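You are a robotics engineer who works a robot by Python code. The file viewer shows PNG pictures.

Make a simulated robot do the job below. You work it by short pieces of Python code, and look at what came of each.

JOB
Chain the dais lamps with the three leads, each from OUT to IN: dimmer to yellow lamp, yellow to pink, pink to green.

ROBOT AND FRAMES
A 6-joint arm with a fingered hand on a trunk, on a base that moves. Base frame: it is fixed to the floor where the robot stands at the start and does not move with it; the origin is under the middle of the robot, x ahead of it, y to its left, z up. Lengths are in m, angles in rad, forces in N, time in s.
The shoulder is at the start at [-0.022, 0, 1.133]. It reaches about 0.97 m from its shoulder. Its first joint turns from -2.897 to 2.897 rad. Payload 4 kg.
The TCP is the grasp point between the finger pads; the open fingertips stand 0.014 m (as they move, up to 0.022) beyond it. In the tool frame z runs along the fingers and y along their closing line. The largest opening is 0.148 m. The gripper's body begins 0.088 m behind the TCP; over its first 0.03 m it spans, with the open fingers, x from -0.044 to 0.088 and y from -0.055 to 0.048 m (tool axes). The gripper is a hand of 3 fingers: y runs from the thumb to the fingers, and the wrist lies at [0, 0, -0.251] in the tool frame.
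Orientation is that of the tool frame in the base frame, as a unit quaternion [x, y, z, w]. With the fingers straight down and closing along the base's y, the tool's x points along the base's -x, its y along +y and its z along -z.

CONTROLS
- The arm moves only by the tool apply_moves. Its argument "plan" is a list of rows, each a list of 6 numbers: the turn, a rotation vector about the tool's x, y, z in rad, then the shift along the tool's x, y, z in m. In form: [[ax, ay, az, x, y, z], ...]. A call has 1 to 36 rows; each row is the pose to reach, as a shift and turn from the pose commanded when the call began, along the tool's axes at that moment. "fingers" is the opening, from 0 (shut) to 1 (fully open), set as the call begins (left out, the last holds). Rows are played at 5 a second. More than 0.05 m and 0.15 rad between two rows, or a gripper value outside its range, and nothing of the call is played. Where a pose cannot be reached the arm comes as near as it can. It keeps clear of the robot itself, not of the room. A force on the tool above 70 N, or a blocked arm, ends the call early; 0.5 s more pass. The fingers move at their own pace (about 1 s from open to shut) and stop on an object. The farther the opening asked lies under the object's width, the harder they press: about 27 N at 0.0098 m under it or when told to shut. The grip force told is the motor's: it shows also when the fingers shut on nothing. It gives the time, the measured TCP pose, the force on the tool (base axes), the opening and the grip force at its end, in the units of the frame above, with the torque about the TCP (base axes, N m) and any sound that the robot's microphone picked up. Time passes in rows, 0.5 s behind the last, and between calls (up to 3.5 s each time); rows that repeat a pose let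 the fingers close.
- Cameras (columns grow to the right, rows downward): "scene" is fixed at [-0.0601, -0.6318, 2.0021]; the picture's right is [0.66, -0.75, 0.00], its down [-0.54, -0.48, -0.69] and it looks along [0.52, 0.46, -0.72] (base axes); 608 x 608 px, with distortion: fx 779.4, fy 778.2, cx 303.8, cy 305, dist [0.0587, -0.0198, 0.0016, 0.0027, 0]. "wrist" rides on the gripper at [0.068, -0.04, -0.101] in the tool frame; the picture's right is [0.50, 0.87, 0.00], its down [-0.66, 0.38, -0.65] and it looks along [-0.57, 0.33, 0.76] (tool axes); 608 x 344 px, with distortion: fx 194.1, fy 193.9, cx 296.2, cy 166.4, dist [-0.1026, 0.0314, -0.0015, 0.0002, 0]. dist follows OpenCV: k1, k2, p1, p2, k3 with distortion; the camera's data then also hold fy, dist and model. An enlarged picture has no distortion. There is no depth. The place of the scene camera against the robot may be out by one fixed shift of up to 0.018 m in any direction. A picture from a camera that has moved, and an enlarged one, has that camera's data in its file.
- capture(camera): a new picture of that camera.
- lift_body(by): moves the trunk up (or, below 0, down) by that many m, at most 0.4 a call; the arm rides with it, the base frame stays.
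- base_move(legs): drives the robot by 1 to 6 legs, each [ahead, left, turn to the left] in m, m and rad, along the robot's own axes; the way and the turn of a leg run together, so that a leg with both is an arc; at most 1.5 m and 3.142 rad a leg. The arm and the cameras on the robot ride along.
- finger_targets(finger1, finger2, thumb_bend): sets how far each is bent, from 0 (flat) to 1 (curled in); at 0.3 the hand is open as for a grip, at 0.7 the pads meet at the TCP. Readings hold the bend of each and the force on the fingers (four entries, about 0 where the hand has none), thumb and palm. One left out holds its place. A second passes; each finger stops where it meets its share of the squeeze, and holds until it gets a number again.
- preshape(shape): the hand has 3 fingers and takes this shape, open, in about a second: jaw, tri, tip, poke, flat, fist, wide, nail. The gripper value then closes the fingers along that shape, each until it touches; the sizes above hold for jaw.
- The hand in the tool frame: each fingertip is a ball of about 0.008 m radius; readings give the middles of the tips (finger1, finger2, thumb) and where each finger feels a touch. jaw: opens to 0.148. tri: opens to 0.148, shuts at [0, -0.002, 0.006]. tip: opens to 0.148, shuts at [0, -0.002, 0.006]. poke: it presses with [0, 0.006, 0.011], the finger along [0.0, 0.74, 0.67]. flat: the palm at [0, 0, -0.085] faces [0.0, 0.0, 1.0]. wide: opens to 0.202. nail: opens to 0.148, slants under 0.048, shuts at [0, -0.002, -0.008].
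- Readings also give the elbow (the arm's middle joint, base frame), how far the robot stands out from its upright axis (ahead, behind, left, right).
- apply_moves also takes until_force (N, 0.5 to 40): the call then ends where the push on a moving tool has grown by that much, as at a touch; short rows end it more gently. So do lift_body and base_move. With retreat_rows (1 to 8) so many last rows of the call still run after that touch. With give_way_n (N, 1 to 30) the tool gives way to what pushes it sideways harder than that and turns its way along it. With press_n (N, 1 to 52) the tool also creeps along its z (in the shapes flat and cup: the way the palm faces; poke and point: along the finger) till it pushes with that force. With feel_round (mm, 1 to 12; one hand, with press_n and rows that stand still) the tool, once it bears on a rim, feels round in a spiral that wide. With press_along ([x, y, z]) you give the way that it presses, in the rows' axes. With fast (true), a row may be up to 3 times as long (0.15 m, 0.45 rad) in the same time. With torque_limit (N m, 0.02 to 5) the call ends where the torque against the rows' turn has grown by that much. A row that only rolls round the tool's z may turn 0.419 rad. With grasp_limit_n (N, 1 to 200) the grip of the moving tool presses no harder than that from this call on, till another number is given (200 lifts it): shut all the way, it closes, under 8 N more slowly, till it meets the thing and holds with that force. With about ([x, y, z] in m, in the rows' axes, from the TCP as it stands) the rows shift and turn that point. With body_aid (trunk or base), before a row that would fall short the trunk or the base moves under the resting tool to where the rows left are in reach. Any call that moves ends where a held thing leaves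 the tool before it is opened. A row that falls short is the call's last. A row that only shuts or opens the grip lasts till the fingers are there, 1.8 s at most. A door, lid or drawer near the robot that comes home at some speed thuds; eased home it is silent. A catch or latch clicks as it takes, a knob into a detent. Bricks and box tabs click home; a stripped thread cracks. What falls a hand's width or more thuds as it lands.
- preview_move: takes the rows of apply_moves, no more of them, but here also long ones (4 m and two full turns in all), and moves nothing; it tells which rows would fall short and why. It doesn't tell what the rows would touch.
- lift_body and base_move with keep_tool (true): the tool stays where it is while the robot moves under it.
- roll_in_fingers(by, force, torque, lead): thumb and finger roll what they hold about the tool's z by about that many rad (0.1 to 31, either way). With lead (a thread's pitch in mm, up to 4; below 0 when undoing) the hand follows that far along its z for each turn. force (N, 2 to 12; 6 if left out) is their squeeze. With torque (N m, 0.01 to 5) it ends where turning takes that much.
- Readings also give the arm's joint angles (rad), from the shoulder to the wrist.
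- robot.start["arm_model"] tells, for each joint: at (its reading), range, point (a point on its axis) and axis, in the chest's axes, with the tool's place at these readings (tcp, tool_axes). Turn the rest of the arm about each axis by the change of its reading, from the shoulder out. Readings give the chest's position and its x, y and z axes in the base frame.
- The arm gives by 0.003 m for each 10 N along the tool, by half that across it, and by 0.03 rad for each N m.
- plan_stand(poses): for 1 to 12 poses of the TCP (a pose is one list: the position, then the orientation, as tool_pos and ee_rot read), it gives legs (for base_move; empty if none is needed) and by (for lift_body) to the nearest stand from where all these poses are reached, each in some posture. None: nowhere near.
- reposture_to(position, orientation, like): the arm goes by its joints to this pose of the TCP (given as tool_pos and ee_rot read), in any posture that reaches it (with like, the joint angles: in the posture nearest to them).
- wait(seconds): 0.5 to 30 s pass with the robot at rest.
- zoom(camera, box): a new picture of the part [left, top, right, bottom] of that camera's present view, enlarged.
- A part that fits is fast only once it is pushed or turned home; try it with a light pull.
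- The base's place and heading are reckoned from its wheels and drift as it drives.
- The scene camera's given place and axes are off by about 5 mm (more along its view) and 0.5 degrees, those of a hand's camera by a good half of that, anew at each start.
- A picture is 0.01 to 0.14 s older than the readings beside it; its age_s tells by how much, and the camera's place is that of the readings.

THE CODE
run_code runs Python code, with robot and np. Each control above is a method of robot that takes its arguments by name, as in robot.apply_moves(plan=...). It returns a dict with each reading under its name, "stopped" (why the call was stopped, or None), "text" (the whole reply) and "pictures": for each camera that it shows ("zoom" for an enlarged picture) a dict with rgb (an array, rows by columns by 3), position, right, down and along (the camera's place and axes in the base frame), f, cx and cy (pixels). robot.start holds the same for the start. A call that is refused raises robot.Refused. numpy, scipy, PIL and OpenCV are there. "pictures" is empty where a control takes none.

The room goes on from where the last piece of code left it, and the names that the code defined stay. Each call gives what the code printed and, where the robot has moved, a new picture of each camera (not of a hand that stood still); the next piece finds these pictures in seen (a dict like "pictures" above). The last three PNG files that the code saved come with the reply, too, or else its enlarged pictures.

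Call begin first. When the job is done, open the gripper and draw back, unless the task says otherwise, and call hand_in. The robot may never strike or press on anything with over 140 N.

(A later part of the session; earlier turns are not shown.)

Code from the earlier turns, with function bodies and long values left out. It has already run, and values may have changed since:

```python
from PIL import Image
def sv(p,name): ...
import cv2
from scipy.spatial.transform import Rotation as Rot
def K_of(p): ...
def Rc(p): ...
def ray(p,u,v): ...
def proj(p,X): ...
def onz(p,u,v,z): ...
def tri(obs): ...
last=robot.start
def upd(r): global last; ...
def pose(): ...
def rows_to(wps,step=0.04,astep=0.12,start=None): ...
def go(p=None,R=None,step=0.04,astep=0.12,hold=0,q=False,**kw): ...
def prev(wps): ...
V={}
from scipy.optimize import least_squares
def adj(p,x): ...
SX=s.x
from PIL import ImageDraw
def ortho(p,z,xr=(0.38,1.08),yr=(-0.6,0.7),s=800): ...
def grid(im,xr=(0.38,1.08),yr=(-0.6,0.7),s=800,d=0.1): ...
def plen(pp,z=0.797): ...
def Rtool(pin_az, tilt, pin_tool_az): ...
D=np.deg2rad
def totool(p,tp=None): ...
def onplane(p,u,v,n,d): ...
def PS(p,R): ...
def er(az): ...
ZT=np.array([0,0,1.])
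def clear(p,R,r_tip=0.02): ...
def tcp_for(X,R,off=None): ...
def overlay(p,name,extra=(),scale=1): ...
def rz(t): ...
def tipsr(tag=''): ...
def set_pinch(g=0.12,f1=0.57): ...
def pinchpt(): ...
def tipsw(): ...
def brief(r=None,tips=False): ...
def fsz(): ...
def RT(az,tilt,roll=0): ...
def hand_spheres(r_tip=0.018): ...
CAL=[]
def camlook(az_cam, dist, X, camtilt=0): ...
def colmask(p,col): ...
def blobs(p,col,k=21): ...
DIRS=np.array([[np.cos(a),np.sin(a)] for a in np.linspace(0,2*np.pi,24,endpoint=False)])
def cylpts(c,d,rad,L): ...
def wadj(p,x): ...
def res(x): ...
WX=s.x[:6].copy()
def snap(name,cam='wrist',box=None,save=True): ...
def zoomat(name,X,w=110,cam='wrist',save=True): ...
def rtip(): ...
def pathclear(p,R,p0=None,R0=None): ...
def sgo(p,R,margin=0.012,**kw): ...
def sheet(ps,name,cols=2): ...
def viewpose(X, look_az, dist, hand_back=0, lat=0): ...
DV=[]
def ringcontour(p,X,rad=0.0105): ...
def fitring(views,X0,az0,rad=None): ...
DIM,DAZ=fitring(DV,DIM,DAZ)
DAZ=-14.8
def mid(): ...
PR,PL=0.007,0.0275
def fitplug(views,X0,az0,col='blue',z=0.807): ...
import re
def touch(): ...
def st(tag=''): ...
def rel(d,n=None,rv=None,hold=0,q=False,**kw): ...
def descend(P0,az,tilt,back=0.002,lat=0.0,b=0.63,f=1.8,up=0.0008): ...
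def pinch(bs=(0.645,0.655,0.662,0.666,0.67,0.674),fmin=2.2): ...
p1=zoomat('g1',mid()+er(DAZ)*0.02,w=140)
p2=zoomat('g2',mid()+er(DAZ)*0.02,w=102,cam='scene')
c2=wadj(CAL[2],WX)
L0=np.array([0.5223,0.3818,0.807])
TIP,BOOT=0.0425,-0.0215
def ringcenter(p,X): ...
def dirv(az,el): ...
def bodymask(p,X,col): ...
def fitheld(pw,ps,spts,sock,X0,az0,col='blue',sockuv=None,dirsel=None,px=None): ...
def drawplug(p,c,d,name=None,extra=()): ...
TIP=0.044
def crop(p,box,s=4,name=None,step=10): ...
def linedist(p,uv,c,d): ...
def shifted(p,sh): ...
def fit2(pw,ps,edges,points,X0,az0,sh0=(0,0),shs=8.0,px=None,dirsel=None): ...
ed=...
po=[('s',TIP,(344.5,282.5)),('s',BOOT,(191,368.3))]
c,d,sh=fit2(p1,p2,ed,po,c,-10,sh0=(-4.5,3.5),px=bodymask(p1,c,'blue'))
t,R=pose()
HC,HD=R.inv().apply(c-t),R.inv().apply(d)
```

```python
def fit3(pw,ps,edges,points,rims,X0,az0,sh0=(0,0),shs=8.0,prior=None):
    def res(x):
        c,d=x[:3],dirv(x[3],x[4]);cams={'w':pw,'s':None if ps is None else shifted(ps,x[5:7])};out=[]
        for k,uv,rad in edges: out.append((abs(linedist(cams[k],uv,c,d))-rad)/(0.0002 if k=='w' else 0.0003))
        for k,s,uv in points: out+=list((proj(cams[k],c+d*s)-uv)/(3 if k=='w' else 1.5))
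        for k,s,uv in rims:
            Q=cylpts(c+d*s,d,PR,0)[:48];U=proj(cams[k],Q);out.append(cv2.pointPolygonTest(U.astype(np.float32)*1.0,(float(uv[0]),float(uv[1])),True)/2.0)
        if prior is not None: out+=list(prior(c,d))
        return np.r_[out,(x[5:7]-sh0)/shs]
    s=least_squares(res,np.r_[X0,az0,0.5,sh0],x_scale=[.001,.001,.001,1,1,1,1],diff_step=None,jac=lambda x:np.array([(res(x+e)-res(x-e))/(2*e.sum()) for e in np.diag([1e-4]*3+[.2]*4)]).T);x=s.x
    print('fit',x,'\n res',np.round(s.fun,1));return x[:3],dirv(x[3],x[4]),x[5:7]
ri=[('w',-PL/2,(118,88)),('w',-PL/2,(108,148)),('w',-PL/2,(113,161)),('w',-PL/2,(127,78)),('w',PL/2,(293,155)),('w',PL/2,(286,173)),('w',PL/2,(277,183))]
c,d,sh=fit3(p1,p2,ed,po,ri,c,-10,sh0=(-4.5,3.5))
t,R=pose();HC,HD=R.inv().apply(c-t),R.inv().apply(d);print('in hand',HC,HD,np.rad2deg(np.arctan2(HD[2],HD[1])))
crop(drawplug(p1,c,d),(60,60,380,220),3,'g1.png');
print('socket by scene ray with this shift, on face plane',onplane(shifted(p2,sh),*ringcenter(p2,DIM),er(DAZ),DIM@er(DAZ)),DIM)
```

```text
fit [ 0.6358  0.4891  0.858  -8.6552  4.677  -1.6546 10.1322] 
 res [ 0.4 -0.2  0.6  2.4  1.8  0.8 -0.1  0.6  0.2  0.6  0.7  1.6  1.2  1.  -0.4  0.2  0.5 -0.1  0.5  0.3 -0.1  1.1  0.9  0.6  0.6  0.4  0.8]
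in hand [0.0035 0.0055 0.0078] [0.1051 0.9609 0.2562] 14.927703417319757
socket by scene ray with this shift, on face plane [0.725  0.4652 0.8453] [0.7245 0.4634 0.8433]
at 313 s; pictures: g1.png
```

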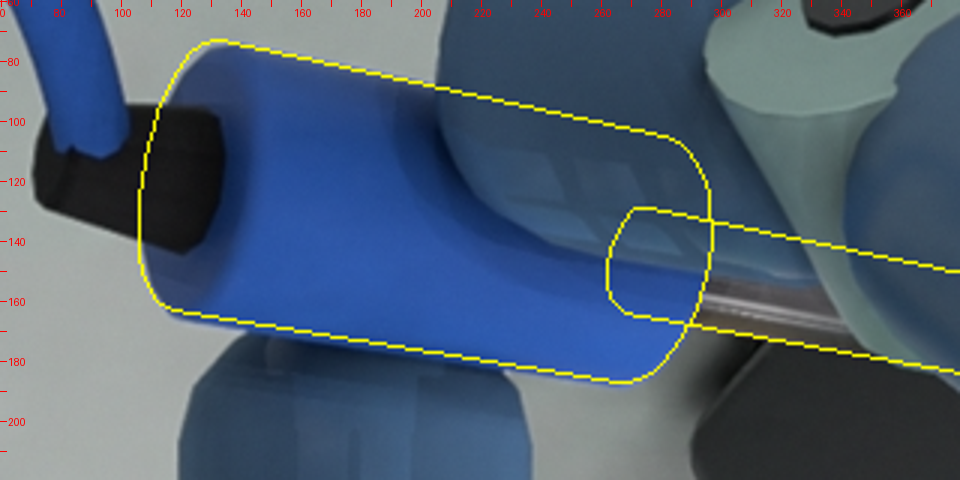

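```python
PR=0.0072
def centred(c,d):
    t,R=pose();f=np.array(last['fingertips']);m=(f[0]+f[1])/2;hc,hd=R.inv().apply(c-t),R.inv().apply(d);q=hc+hd*((m-hc)@hd);return [(q[0]-m[0])/0.0006]
ed=[(k,uv,PR if r>0.005 else r) for k,uv,r in ed]
c,d,sh=fit3(p1,p2,ed,po,ri,c,-10,sh0=(-4.5,3.5),prior=centred)
t,R=pose();HC,HD=R.inv().apply(c-t),R.inv().apply(d);print('in hand',HC,HD)
print('socket by scene',onplane(shifted(p2,sh),*ringcenter(p2,DIM),er(DAZ),DIM@er(DAZ)),DIM)
def aim(sock,az,gap,tilt=20,roll=0):
    R0=RT(az,tilt,roll);d0=R0.apply(HD);ax=np.cross(d0,er(az));R=Rot.from_rotvec(ax/np.linalg.norm(ax)*np.arcsin(np.linalg.norm(ax)))*R0
    return sock-er(az)*gap-R.apply(HC+HD*TIP),R
def pintip(): t,R=pose();return t+R.apply(HC+HD*TIP)
def relsock(sock,az):
    e=pintip()-sock;d=pose()[1].apply(HD);return np.round(np.array([e@er(az),e@er(az+90),e[2]])*1000,1),np.round([np.rad2deg(np.arctan2(d[1],d[0]))-az,np.rad2deg(np.arcsin(d[2]))],1)
p,R=aim(DIM,DAZ,0.012);sgo(p,R,step=0.005,astep=0.03,hold=4);st();print(relsock(DIM,DAZ))
p,R=aim(DIM,DAZ,0.007);sgo(p,R,step=0.003,astep=0.03,hold=4);st();print(relsock(DIM,DAZ))
p1=zoomat('g1',pintip()-er(DAZ)*0.015,w=130);p2=zoomat('g2',pintip(),w=102,cam='scene');
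t,R=pose();c,d=t+R.apply(HC),R.apply(HD);crop(drawplug(p1,c,d,extra=[DIM]),(0,0,608,344),2,'g1.png');crop(p2,(160,200,400,400),4,'g2.png');
```

```text
fit [ 0.6369  0.4874  0.8563 -8.7175  4.6985 -7.7123  5.9528] 
 res [ 0.5 -0.2  0.5  2.3  1.4  0.3 -0.1  0.7  0.2  0.6  0.1  1.   0.6  0.4 -0.4  0.2  0.6 -0.1 -0.1 -0.2 -0.2  0.7  0.1 -0.1  0.2  1.4 -0.4  0.3]
in hand [0.0022 0.0064 0.01  ] [0.104  0.9611 0.2559]
socket by scene [0.7236 0.4598 0.8473] [0.7245 0.4634 0.8433]
 t 315.7 z 0.8525 F [-0.1, 0.4, -0.8] tips [[0.0145, 0.0082, 0.0065], [-0.0115, 0.009, 0.0074]] ff [2.5, 2.6, 0.0] [[0.009, 0.0081, 0.0094], [-0.006, 0.0082, 0.0088], -] 
(array([-11.1,  -2.2,   1.2]), array([-0.5, -0. ]))
 t 317.0 z 0.8524 F [-0.2, 0.1, -0.7] tips [[0.0145, 0.0082, 0.0065], [-0.0115, 0.009, 0.0074]] ff [2.5, 2.6, 0.0] [[0.0092, 0.008, 0.0083], [-0.0061, 0.0078, 0.0097], -] 
(array([-6.4,  1.3,  1.1]), array([ 0.2, -0. ]))
at 317 s; pictures: scene, wrist, g1.png, g2.png
```

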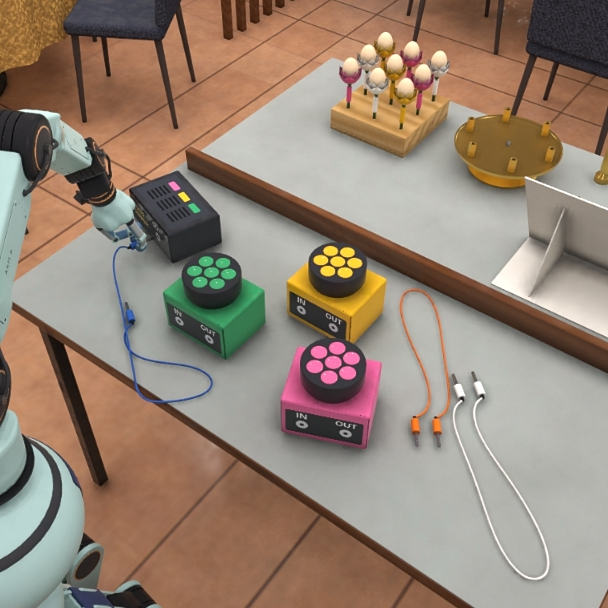

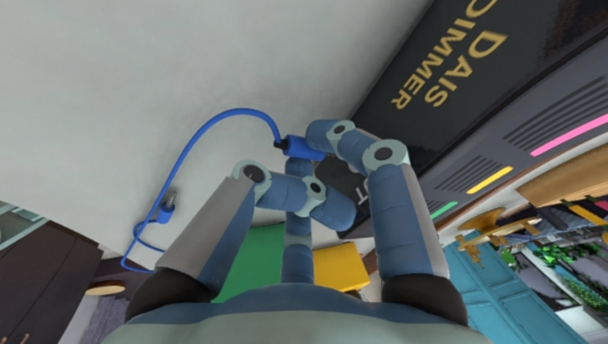

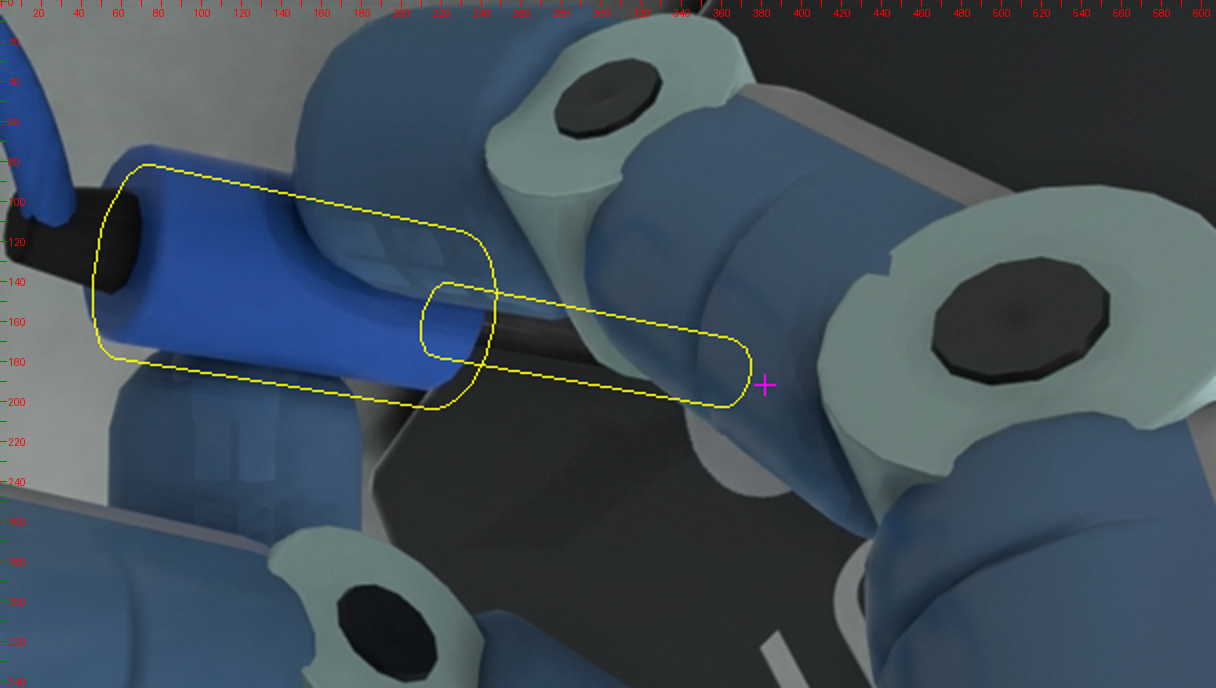

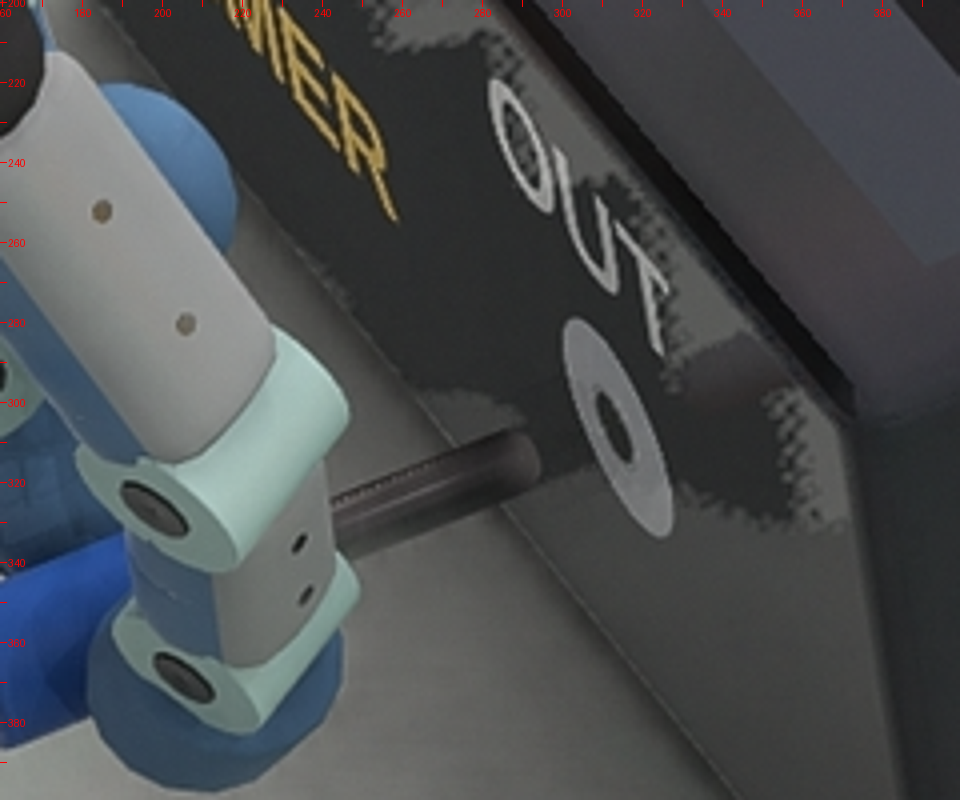

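```python
ps=[V[k] for k in ['a1','b1','c1','d1','d2','d3','e2','e3','e4']]
rows=[]
for p in ps+CAL:
    q=totool(p);rows.append(np.r_[q['position'],q['along'],q['right']])
for p in DV+[p1]:
    q=totool(wadj(p,-WX));rows.append(np.r_[q['position'],q['along'],q['right']])
rows=np.array(rows);print(rows);print(rows.mean(0),rows.std(0))
```

```text
[[ 0.0689 -0.0379 -0.101  -0.5688  0.326   0.7552  0.5005  0.8658  0.0031]
 [ 0.0689 -0.039  -0.1025 -0.5651  0.3289  0.7566  0.5002  0.8659 -0.0028]
 [ 0.0694 -0.0375 -0.1014 -0.5674  0.3275  0.7555  0.5014  0.8652  0.0016]
 [ 0.0704 -0.0395 -0.1022 -0.5668  0.3275  0.756   0.5029  0.8643  0.0025]
 [ 0.0686 -0.042  -0.0997 -0.567   0.327   0.756   0.4989  0.8667 -0.0007]
 [ 0.0692 -0.0412 -0.1009 -0.5651  0.3277  0.7572  0.4994  0.8664 -0.0024]
 [ 0.0687 -0.0404 -0.1005 -0.5661  0.3259  0.7572  0.5017  0.8651  0.0028]
 [ 0.0697 -0.0387 -0.1029 -0.5664  0.3265  0.7567  0.501   0.8654  0.0016]
 [ 0.0698 -0.0385 -0.1018 -0.5682  0.326   0.7556  0.4984  0.8669  0.0006]
 [ 0.0693 -0.0402 -0.1007 -0.5668  0.3276  0.7559  0.5004  0.8658 -0.0002]
 [ 0.0678 -0.0401 -0.1026 -0.5665  0.3283  0.7558  0.5016  0.8651  0.0003]
 [ 0.0693 -0.0397 -0.1004 -0.5644  0.3303  0.7566  0.5018  0.865  -0.0034]
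 [ 0.0673 -0.0391 -0.1011 -0.5645  0.3254  0.7587  0.4991  0.8665 -0.0003]
 [ 0.0694 -0.0395 -0.1014 -0.5661  0.3283  0.7562  0.5     0.8659 -0.0015]
 [ 0.069  -0.0391 -0.1016 -0.5654  0.3251  0.758   0.4988  0.8667  0.0004]
 [ 0.068  -0.0395 -0.1019 -0.5655  0.3273  0.757   0.4998  0.8661 -0.0012]
 [ 0.0695 -0.04   -0.1032 -0.5668  0.3264  0.7564  0.4994  0.8664  0.0003]
 [ 0.0699 -0.0409 -0.1014 -0.5668  0.3253  0.7569  0.4983  0.867   0.0006]]
[ 0.0691 -0.0396 -0.1015 -0.5663  0.3271  0.7565  0.5002  0.8659  0.0001] [0.0008 0.0011 0.0009 0.0012 0.0013 0.0009 0.0013 0.0007 0.0018]
at 317 s; pictures: none, as the robot has not moved
```

```python
mm=rows.mean(0);al=mm[3:6]/np.linalg.norm(mm[3:6]);rt=mm[6:9]-al*(mm[6:9]@al);rt/=np.linalg.norm(rt)
MOUNT=wadj({'position':mm[:3],'right':rt,'along':al,'down':np.cross(al,rt)},WX)
def snap(name,cam='wrist',box=None,save=True):
    if box is None: p=robot.capture(camera=cam)['pictures'][cam]
    else: p=robot.zoom(camera=cam,box=[int(b) for b in box])['pictures']['zoom']
    p=wadj(p,WX) if cam=='wrist' else adj(p,SX)
    p['tool']=pose()
    if cam=='wrist': p=remount(p)
    V[name]=p
    if save: sv(p,name+'.png')
    return p
def remount(p):
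    # mean of the two noisy poses (tool reading, camera data); the camera then sits at its fixed mount
    t,R=p['tool'];Rk=Rot.from_matrix(Rc(p).T@Rc(MOUNT));tk=p['position']-Rk.apply(MOUNT['position'])
    R2=R*Rot.from_rotvec((R.inv()*Rk).as_rotvec()/2);t2=(t+tk)/2
    q=dict(p);q['tool']=(t2,R2);q['position']=t2+R2.apply(MOUNT['position'])
    for a in('right','down','along'): q[a]=R2.apply(MOUNT[a])
    return q
RR=0.011
def ringpts(S,az,rad=RR):
    t=np.linspace(0,2*np.pi,90,endpoint=False);return S+rad*(np.outer(np.cos(t),er(az+90))+np.outer(np.sin(t),ZT))
def polyd(U,uv): return cv2.pointPolygonTest(U.astype(np.float32),(float(uv[0]),float(uv[1])),True)
def numfit(res,x0,steps):
    steps=np.array(steps,float)
    return least_squares(res,x0,x_scale=steps,jac=lambda x:np.array([(res(x+e)-res(x-e))/(2*e.sum()) for e in np.diag(steps)]).T)
def align(pw,ps,edges,points,rims,ringw,rings,S0,az,c0,d0,ph=0.003):
    # unknowns: plug centre, heading, pitch, scene shift, socket centre
    t,R=pw['tool'];f=np.array(last['fingertips']);m=(f[0]+f[1])/2
    def res(x):
        c,d,S=x[:3],dirv(x[3],x[4]),x[7:10];cams={'w':pw,'s':None if ps is None else shifted(ps,x[5:7])};out=[]
        for k,uv,rad in edges: out.append((abs(linedist(cams[k],uv,c,d))-rad)/(0.0002 if k=='w' else 0.0003))
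        for k,s,uv in points: out+=list((proj(cams[k],c+d*s)-uv)/(3 if k=='w' else 1.5))
        for k,s,uv in rims: out.append(polyd(proj(cams[k],cylpts(c+d*s,d,PR,0)[:48]),uv)/2.0)
        for uv in ringw: out.append(polyd(proj(pw,ringpts(S,az)),uv)/1.5)
        if rings is not None: out+=list((proj(cams['s'],S)-rings)/1.0)
        hc,hd=R.inv().apply(c-t),R.inv().apply(d);q=hc+hd*((m-hc)@hd);out.append((q[0]-m[0])/0.0008)
        return np.r_[out,x[5:7]/15,(S-S0)/0.0015,(c-c0)/ph,(d-d0)/0.15]
    x0=np.r_[c0,np.rad2deg(np.arctan2(d0[1],d0[0])),np.rad2deg(np.arcsin(d0[2])),0,0,S0]
    s=numfit(res,x0,[1e-4]*3+[.2]*4+[1e-4]*3);x=s.x;c,d,S=x[:3],dirv(x[3],x[4]),x[7:10]
    e=c+d*TIP-S;E=np.array([e@er(az),e@er(az+90),e[2]])
    print('res',np.round(s.fun,1));print('tip-socket mm (ahead,left,up)',np.round(E*1000,1),'yaw,pitch',np.round([(x[3]-az+180)%360-180,x[4]],1),'S-S0',np.round((S-S0)*1000,1),'shift',x[5:7].round(1))
    global HC,HD,SH
    HC,HD,SH=R.inv().apply(c-t),R.inv().apply(d),x[5:7];print('in hand',HC,HD)
    return c,d,S,e
p1=remount(p1)
ed=[('w',(80,72.5),PR),('w',(144,85.5),PR),('w',(70,173),PR),('w',(205,193),PR),('w',(240,175.5),0.003),('w',(290,183),0.003),
('s',(245,324),0.003),('s',(286,307.3),0.003),('s',(248,338.5),0.003),('s',(282,325),0.003),('s',(163,342.5),PR),('s',(190,333),PR),('s',(162,386),PR),('s',(180,379.5),PR)]
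ri=[('w',-PL/2,(52,90)),('w',-PL/2,(42,150)),('w',-PL/2,(48,166)),('w',PL/2,(241,163)),('w',PL/2,(232,183))]
c,d,S,e=align(p1,p2,ed,[('s',TIP,(294,313))],ri,[(343,207),(349,228),(362,242),(380,247.5),(395,244.5)],ringcenter(p2,DIM),DIM,DAZ,c,d)
crop(drawplug(p1,c,d,extra=ringpts(S,DAZ)[::6]),(0,0,608,344),2,'g1.png');
```

```text
res [ 0.5  1.5  1.2 -0.9  1.3 -0.1 -1.  -0.5 -0.9 -0.9  1.  -0.3  0.2  1.   0.6 -0.7  0.1 -0.2 -0.3 -0.3 -0.6 -0.  -0.4  0.   0.2  0.2 -0.3  0.7  1.2 -0.4  0.4
  0.5  0.3 -0.  -0.1  0.2 -0.3 -0.  -0.   0. ]
tip-socket mm (ahead,left,up) [-7.3  1.1  0.4] yaw,pitch [ 0.1 -0. ] S-S0 [ 0.7  0.4 -0. ] shift [-5.3  5.8]
in hand [0.0023 0.0066 0.0105] [0.1024 0.9615 0.2551]
at 317 s; pictures: g1.png
```

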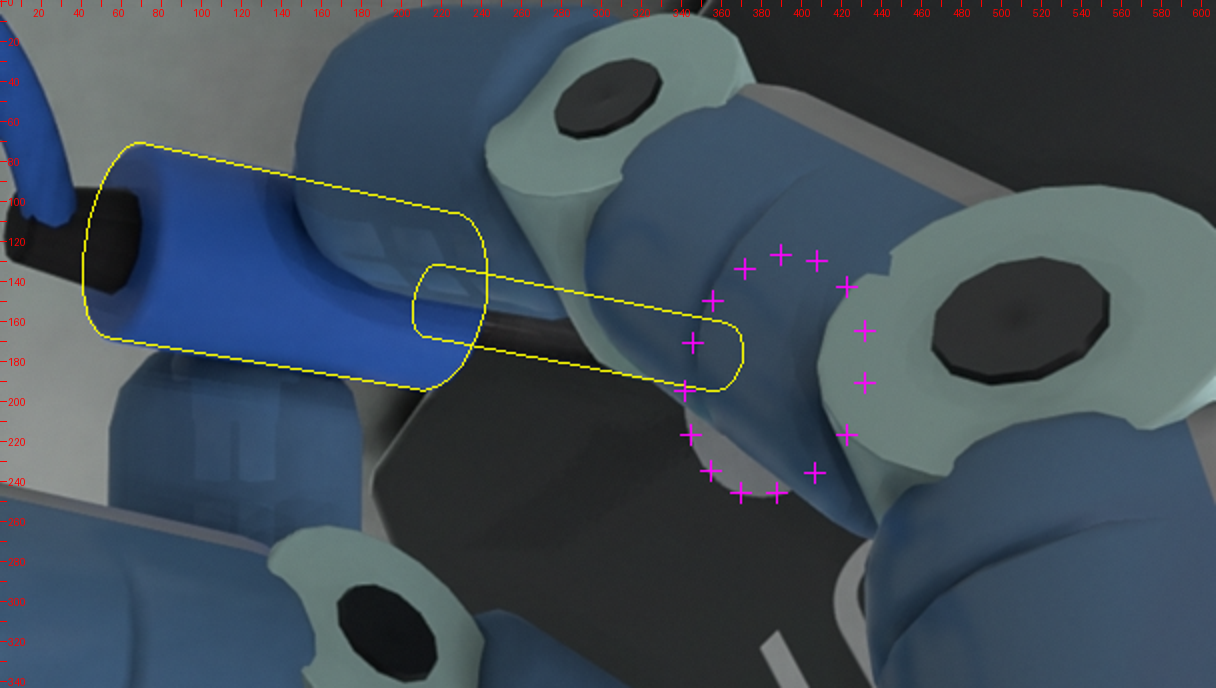

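```python
DIM=S.copy();fw=er(DAZ)
def mf():
    m=re.search(r'mean force: (\[.*?\])',last['text']);return np.array(eval(m.group(1))) if m else np.array(last['force'])
def stx(az,tag=''):
    F=mf();print(tag,'F(fwd,left,up)',np.round([F@er(az),F@er(az+90),F[2]],1),'tips',last['fingertips'][:2],'ff',last['finger forces'][:2],touch(),(last['stopped'] or '')[:50],[l for l in last['text'].split('\n') if 'sound' in l or 'hear' in l])
rel(-(e-fw*(e@fw))+fw*0.004,n=3,hold=3,q=True);stx(DAZ,'-3')
sb=[100,185,202,287]
def sc(X,half=70,s=3):
    p=zoomat('s',X,w=102,cam='scene',save=False);u,v=(proj(p,X)+SH).round().astype(int);return crop(p,(u-half-40,v-half+10,u+half-20,v+half+10),s)
ims=[sc(DIM)]
for i in range(3):
    rel(fw*0.003,n=3,hold=4,q=True);stx(DAZ,i);ims.append(sc(DIM))
sheet(ims,'g.png')
```

```text
-3 F(fwd,left,up) [ 0.2 -0.  -0.4] tips [[0.0145, 0.0082, 0.0065], [-0.0115, 0.009, 0.0074]] ff [2.4, 2.6] [[0.0085, 0.0079, 0.0092], [-0.0059, 0.007, 0.0084], -]  []
0 F(fwd,left,up) [-0.1  0.2 -0.1] tips [[0.0145, 0.0082, 0.0065], [-0.0115, 0.009, 0.0074]] ff [2.4, 2.6] [[0.0086, 0.0078, 0.0086], [-0.0055, 0.0085, 0.0085], -]  []
1 F(fwd,left,up) [-0.2 -0.1 -0.2] tips [[0.0145, 0.0082, 0.0065], [-0.0115, 0.009, 0.0074]] ff [2.4, 2.5] [[0.0095, 0.0079, 0.0092], [-0.0059, 0.0079, 0.0089], -]  []
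2 F(fwd,left,up) [-0.1 -0.1 -0.1] tips [[0.0145, 0.0082, 0.0065], [-0.0115, 0.009, 0.0074]] ff [2.3, 2.6] [[0.0089, 0.0083, 0.0086], [-0.0058, 0.0083, 0.0091], -]  []
at 323 s; pictures: scene, wrist, g.png
```

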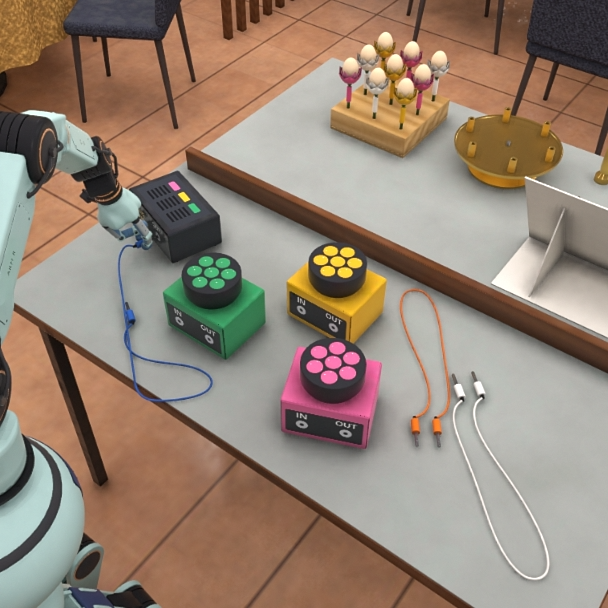

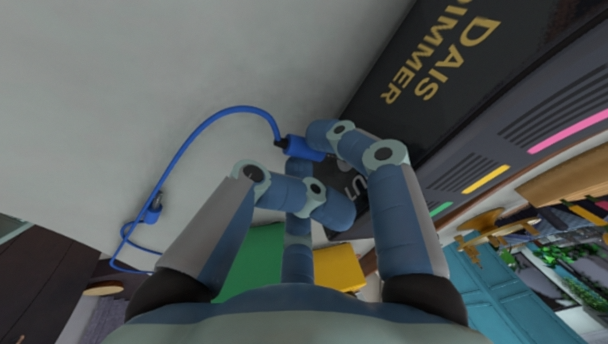

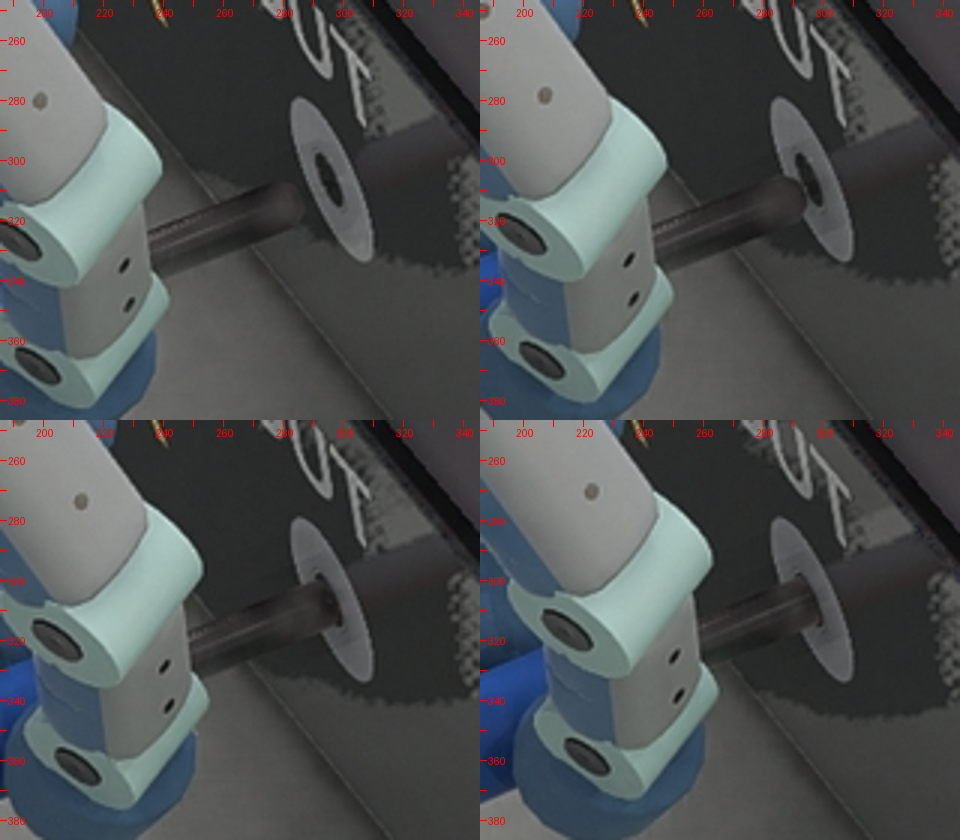

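```python
ims=[]
for i in range(6):
    rel(fw*0.003,n=3,hold=4,q=True);stx(DAZ,i);print('    ',relsock(DIM,DAZ),clear(*pose()));ims.append(sc(DIM))
    if mf()@fw<-1.2 or last['stopped']: break
sheet(ims[-4:],'g.png')
```

```text
0 F(fwd,left,up) [-0.3 -0.1 -0.2] tips [[0.0145, 0.0082, 0.0065], [-0.0115, 0.009, 0.0074]] ff [2.3, 2.6] [[0.0094, 0.0085, 0.0096], [-0.0059, 0.008, 0.0087], -]  []
     (array([ 8.7,  0. , -1.6]), array([0.1, 0. ])) {'table': (0.0378, 'f1'), 'dimmer': (0.0175, 'f1')}
1 F(fwd,left,up) [-1.  -0.  -0.3] tips [[0.0152, 0.0071, 0.0064], [-0.0115, 0.009, 0.0074]] ff [2.4, 2.6] [[0.0082, 0.0065, 0.0084], [-0.0062, 0.0083, 0.0092], -]  []
     (array([10. , -1.2, -1.5]), array([0.1, 0. ])) {'table': (0.0379, 'f1'), 'dimmer': (0.0161, 'f1')}
2 F(fwd,left,up) [-2.7 -0.2 -0. ] tips [[0.0144, 0.0061, 0.0069], [-0.0117, 0.0078, 0.0075]] ff [2.7, 2.9] [[0.0079, 0.0061, 0.009], [-0.0054, 0.007, 0.0089], -]  []
     (array([14.2, -0.3, -0.3]), array([0.1, 0. ])) {'table': (0.0391, 'f1'), 'dimmer': (0.012, 'f1')}
at 328 s; pictures: scene, wrist, g.png
```

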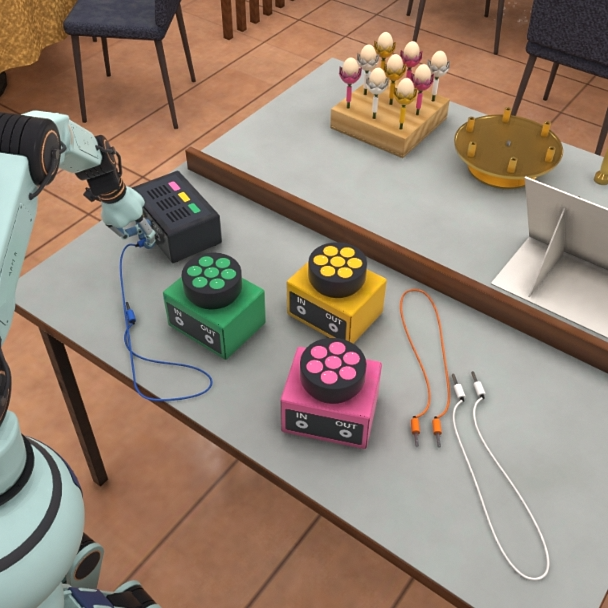

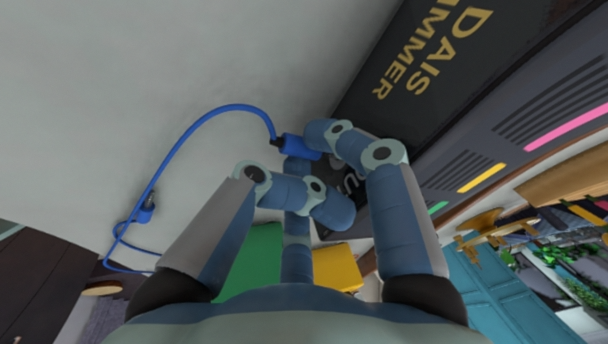

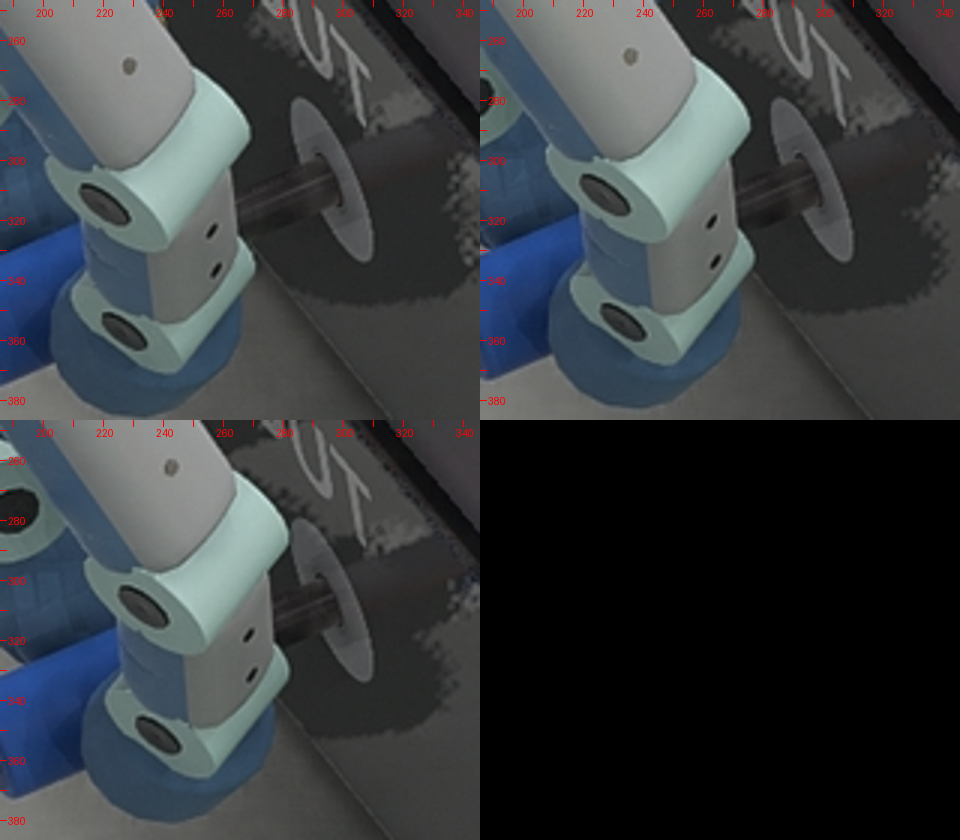

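```python
def sc2(X,s=3):
    p=zoomat('s',X,w=102,cam='scene',save=False);u,v=(proj(p,X)+SH).round().astype(int);return crop(p,(u-160,v-60,u+40,v+80),s)
ims=[sc2(DIM)]
for i in range(3):
    rel(fw*0.002,n=3,hold=4,q=True);stx(DAZ,i);print('    ',relsock(DIM,DAZ),clear(*pose()));ims.append(sc2(DIM))
    if mf()@fw<-5 or last['stopped']: break
sheet(ims[-4:],'g.png')
```

```text
0 F(fwd,left,up) [-3.1  0.1  0.5] tips [[0.0146, 0.0061, 0.0054], [-0.0117, 0.0078, 0.0075]] ff [2.8, 2.8] [[0.0079, 0.0061, 0.0087], [-0.0056, 0.0065, 0.0086], -]  []
     (array([16.2,  1.1, -1.1]), array([0.1, 0. ])) {'table': (0.0383, 'f1'), 'dimmer': (0.01, 'f1')}
1 F(fwd,left,up) [-3.4  0.3  1.6] tips [[0.0134, 0.0039, 0.0056], [-0.0108, 0.0072, 0.0071]] ff [3.2, 3.1] [[0.0087, 0.0049, 0.0077], [-0.0044, 0.006, 0.0081], -]  []
     (array([17.7, -1.3, -0.9]), array([0.1, 0. ])) {'table': (0.0385, 'f1'), 'dimmer': (0.0085, 'f1')}
2 F(fwd,left,up) [-3.4 -0.1  1.3] tips [[0.0134, 0.0039, 0.0056], [-0.0108, 0.0072, 0.0071]] ff [3.3, 3.1] [[0.008, 0.0047, 0.0082], [-0.0051, 0.0062, 0.008], -]  []
     (array([20. , -0.8, -2.2]), array([0.1, 0. ])) {'table': (0.0372, 'f1'), 'dimmer': (0.0062, 'f1')}
at 332 s; pictures: scene, wrist, g.png
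```

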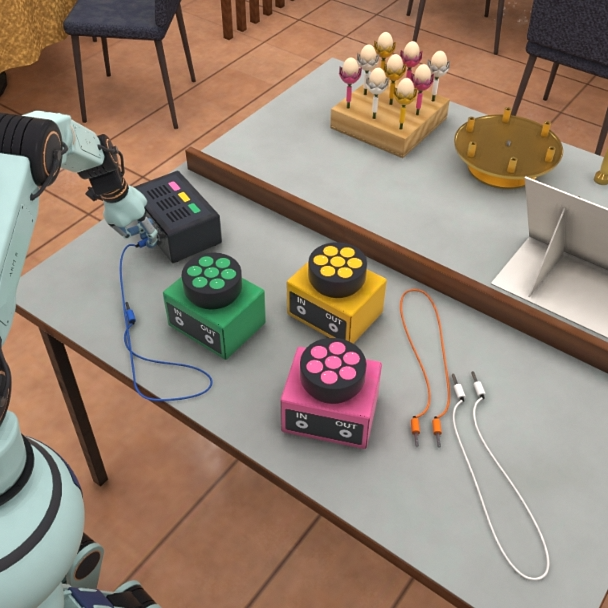

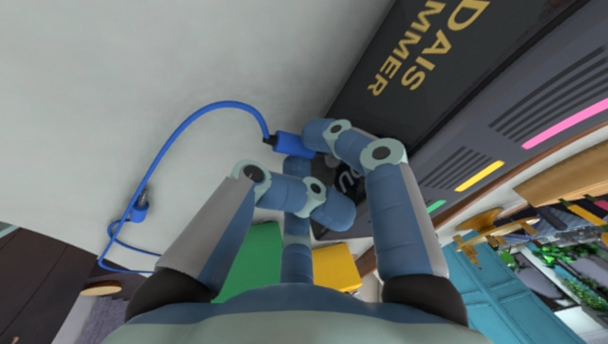

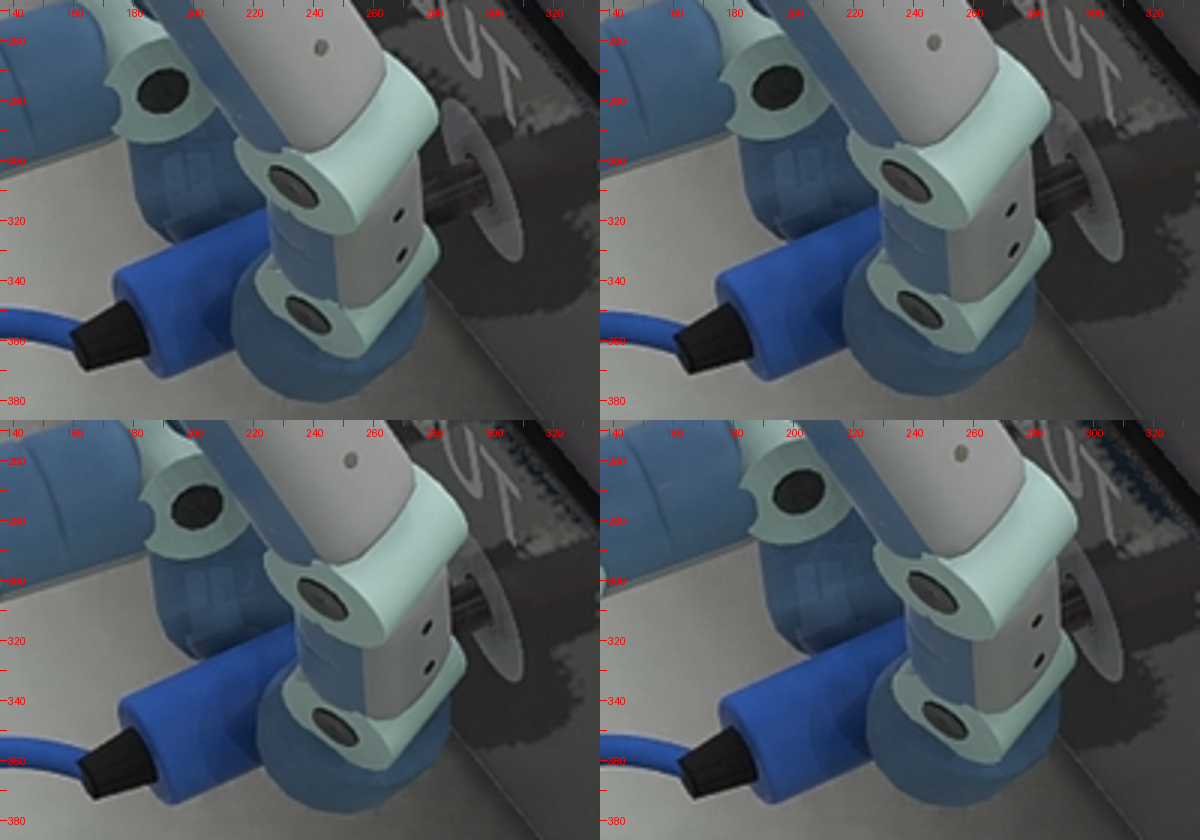

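```python
rel(-fw*0.003+ZT*0.0005,n=3,hold=4,q=True);stx(DAZ,'ease')
ims=[sc2(DIM)]
for b in (0.67,0.678):
    upd(robot.finger_targets(finger1=b,finger2=b));upd(robot.wait(seconds=1));stx(DAZ,b)
ims.append(sc2(DIM))
for i in range(2):
    rel(fw*0.003,n=4,hold=4,q=True);stx(DAZ,i);print('    ',relsock(DIM,DAZ),clear(*pose()));ims.append(sc2(DIM))
    if mf()@fw<-8 or last['stopped']: break
sheet(ims[-4:],'g.png')
```

```text
ease F(fwd,left,up) [-0.8 -0.1  0.7] tips [[0.014, 0.0063, 0.0063], [-0.0111, 0.0083, 0.0073]] ff [2.7, 3.0] [[0.0078, 0.0071, 0.0094], [-0.0052, 0.008, 0.0084], -]  []
0.67 F(fwd,left,up) [-0.6  0.7  1.4] tips [[0.0118, 0.0067, 0.0056], [-0.0127, 0.0005, 0.0041]] ff [3.4, 1.7] [[0.0057, 0.0068, 0.0094], [-0.0084, 0.0002, 0.0079], -]  []
0.678 F(fwd,left,up) [-0.7  2.2  1.3] tips [[0.0124, 0.0058, 0.0069], [-0.0147, 0.002, 0.004]] ff [3.3, 0.0] [[0.006, 0.0059, 0.0101], -, -]  []
0 F(fwd,left,up) [0.2 0.4 0.7] tips [[0.0124, 0.0044, 0.0068], [-0.0147, 0.002, 0.004]] ff [2.6, 0.5] [[0.0056, 0.0062, 0.009], [-0.0081, 0.0, 0.0075], -]  []
     (array([21.9, -0.2, -0.4]), array([0. , 0.2])) {'table': (0.0389, 'f1'), 'dimmer': (0.0044, 'f1')}
  STOP: stopped in row 6: the held thing left the tool; the commanded pose is now the measured one
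1 F(fwd,left,up) [0.9 0.9 0.8] tips [[0.013, 0.0074, 0.0056], [-0.0147, 0.002, 0.004]] ff [1.1, 0.4] [[0.006, 0.0071, 0.0078], [-0.0083, 0.0006, 0.0071], -] stopped in row 6: the held thing left the tool; th []
     (array([23.4,  1.4, -0.8]), array([0. , 0.1])) {'table': (0.0385, 'f1'), 'dimmer': (0.0028, 'f1')}
at 342 s; pictures: scene, wrist, g.png
```

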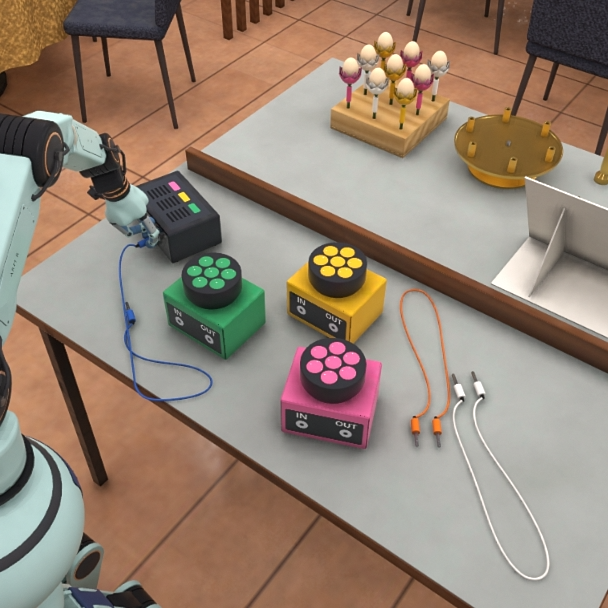

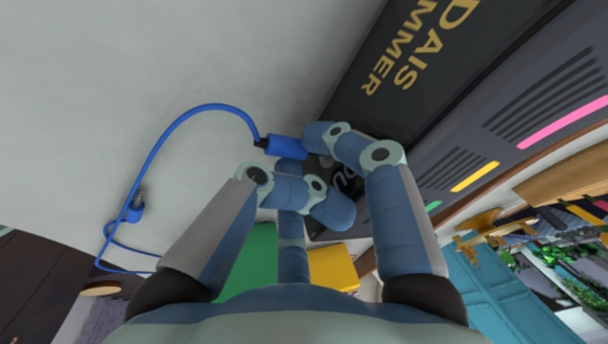

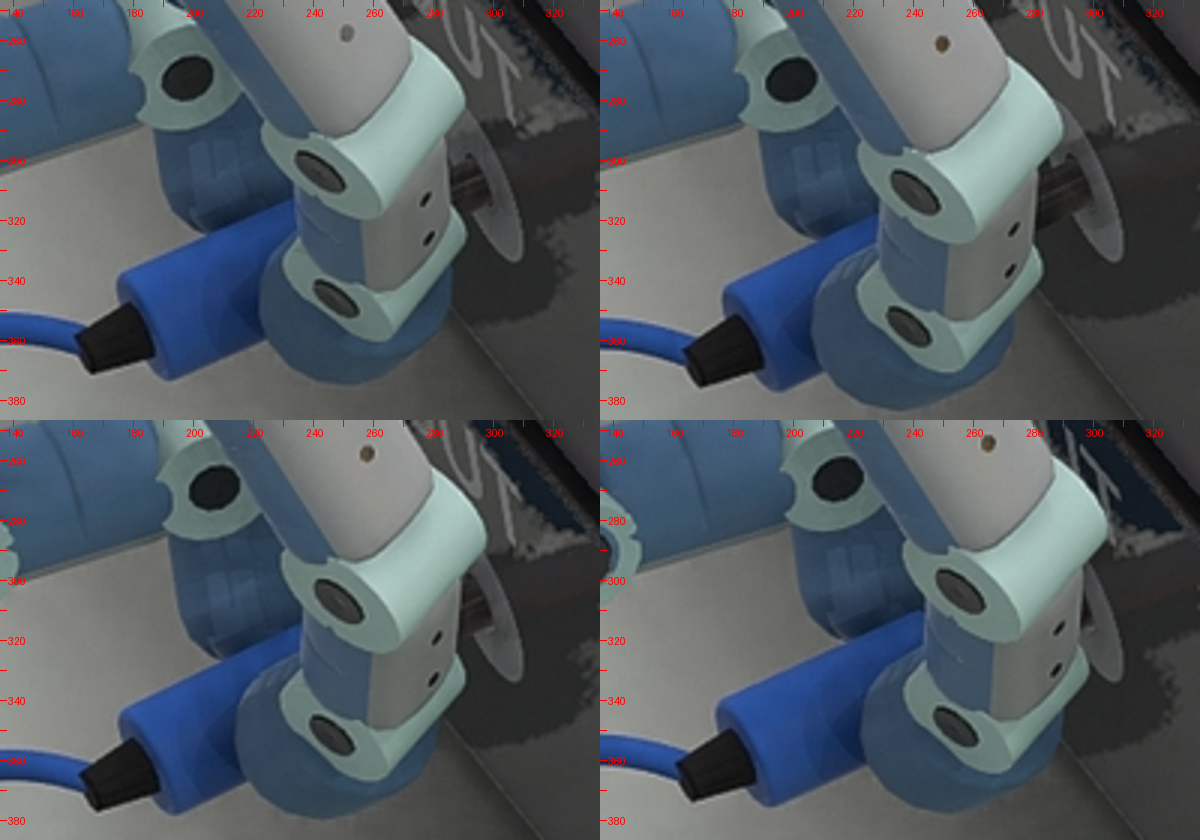

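```python
for b in (0.65,0.62,0.59):
    upd(robot.finger_targets(finger1=b,finger2=b));stx(DAZ,b)
rel(-fw*0.006,n=3,q=True)
rel(ZT*0.04-fw*0.02,n=8,hold=3,q=True);stx(DAZ)
PC=DIM-fw*0.034
p1=zoomat('g1',PC,w=160);p2=zoomat('g2',PC,w=102,cam='scene');
```

```text
0.65 F(fwd,left,up) [-0.8 -0.1 -0.3] tips [[0.0156, 0.0089, 0.0062], [-0.0159, 0.0084, 0.0057]] ff [0.0, 0.0]   []
0.62 F(fwd,left,up) [ 0.1 -0.1 -0.2] tips [[0.0202, 0.011, 0.0056], [-0.0202, 0.0109, 0.0055]] ff [0.0, 0.0]   []
0.59 F(fwd,left,up) [-3.  -0.6 -0. ] tips [[0.0269, 0.0153, 0.0084], [-0.0247, 0.0136, 0.0064]] ff [5.6, 0.1] [[0.0395, 0.0307, -0.0088], -, -]  []
 F(fwd,left,up) [ 0.  -0.3 -0.4] tips [[0.0249, 0.0142, 0.0063], [-0.0247, 0.0136, 0.0064]] ff [0.0, 0.0]   []
at 349 s; pictures: scene, wrist, g1.png, g2.png
```

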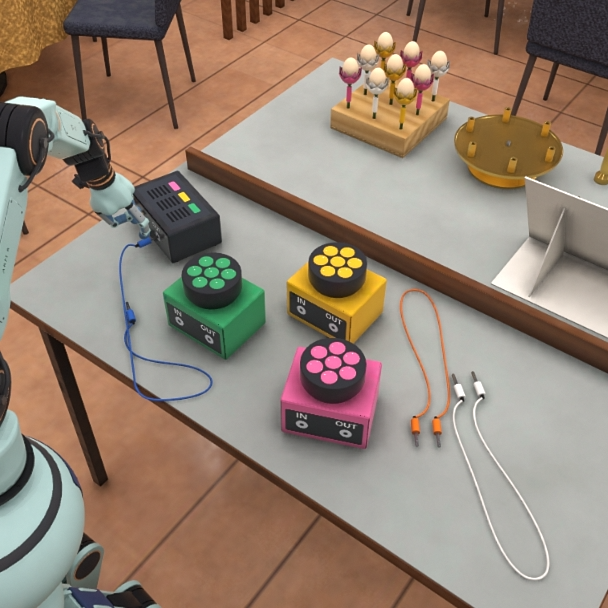

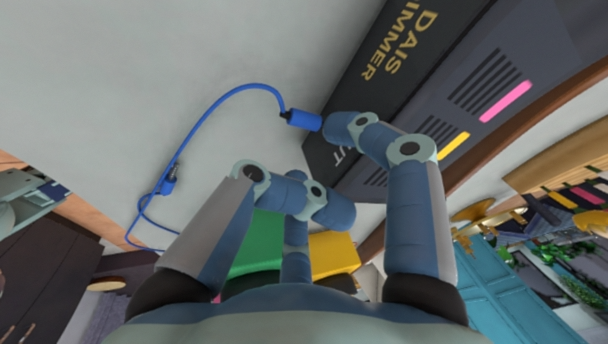

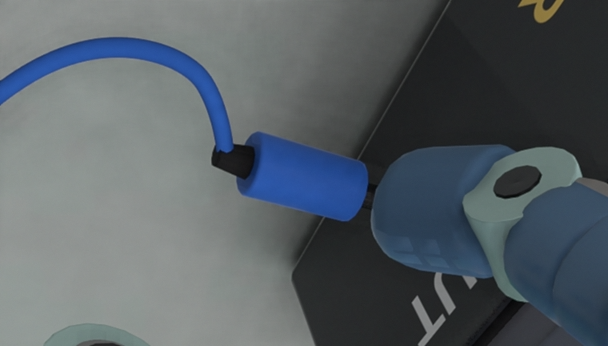

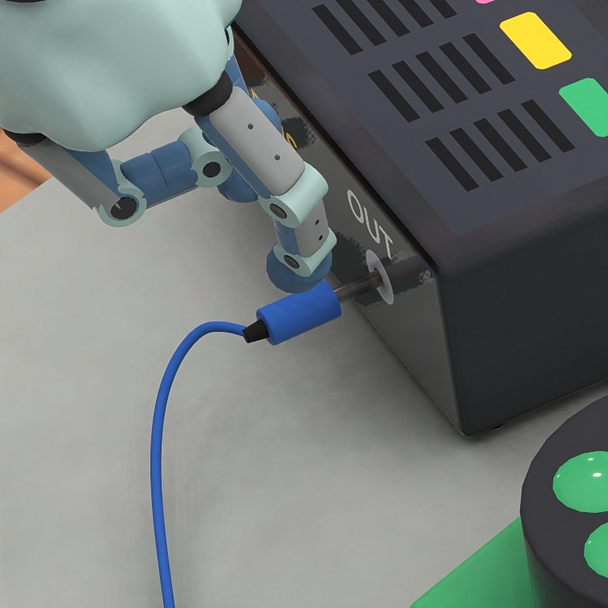

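```python
rel(ZT*0.05-fw*0.06,n=8,hold=1,q=True)
robot.finger_targets(finger1=0.5,finger2=0.5);robot.finger_targets(thumb_bend=0.5)
r=upd(robot.preshape(shape='poke'));r=upd(robot.wait(seconds=1));print(r['fingertips'],r['bend'],r['width'])
zoomat('g2',pose()[0]+pose()[1].apply([0,0,-0.04]),w=102,cam='scene');
```

```text
[[0.0159, 0.0093, -0.0321], [-0.0166, 0.0085, -0.0333], [-0.0003, -0.0006, 0.0065]] [0.78, 0.78, 0.9] 0.0001
at 356 s; pictures: scene, wrist, g2.png
```

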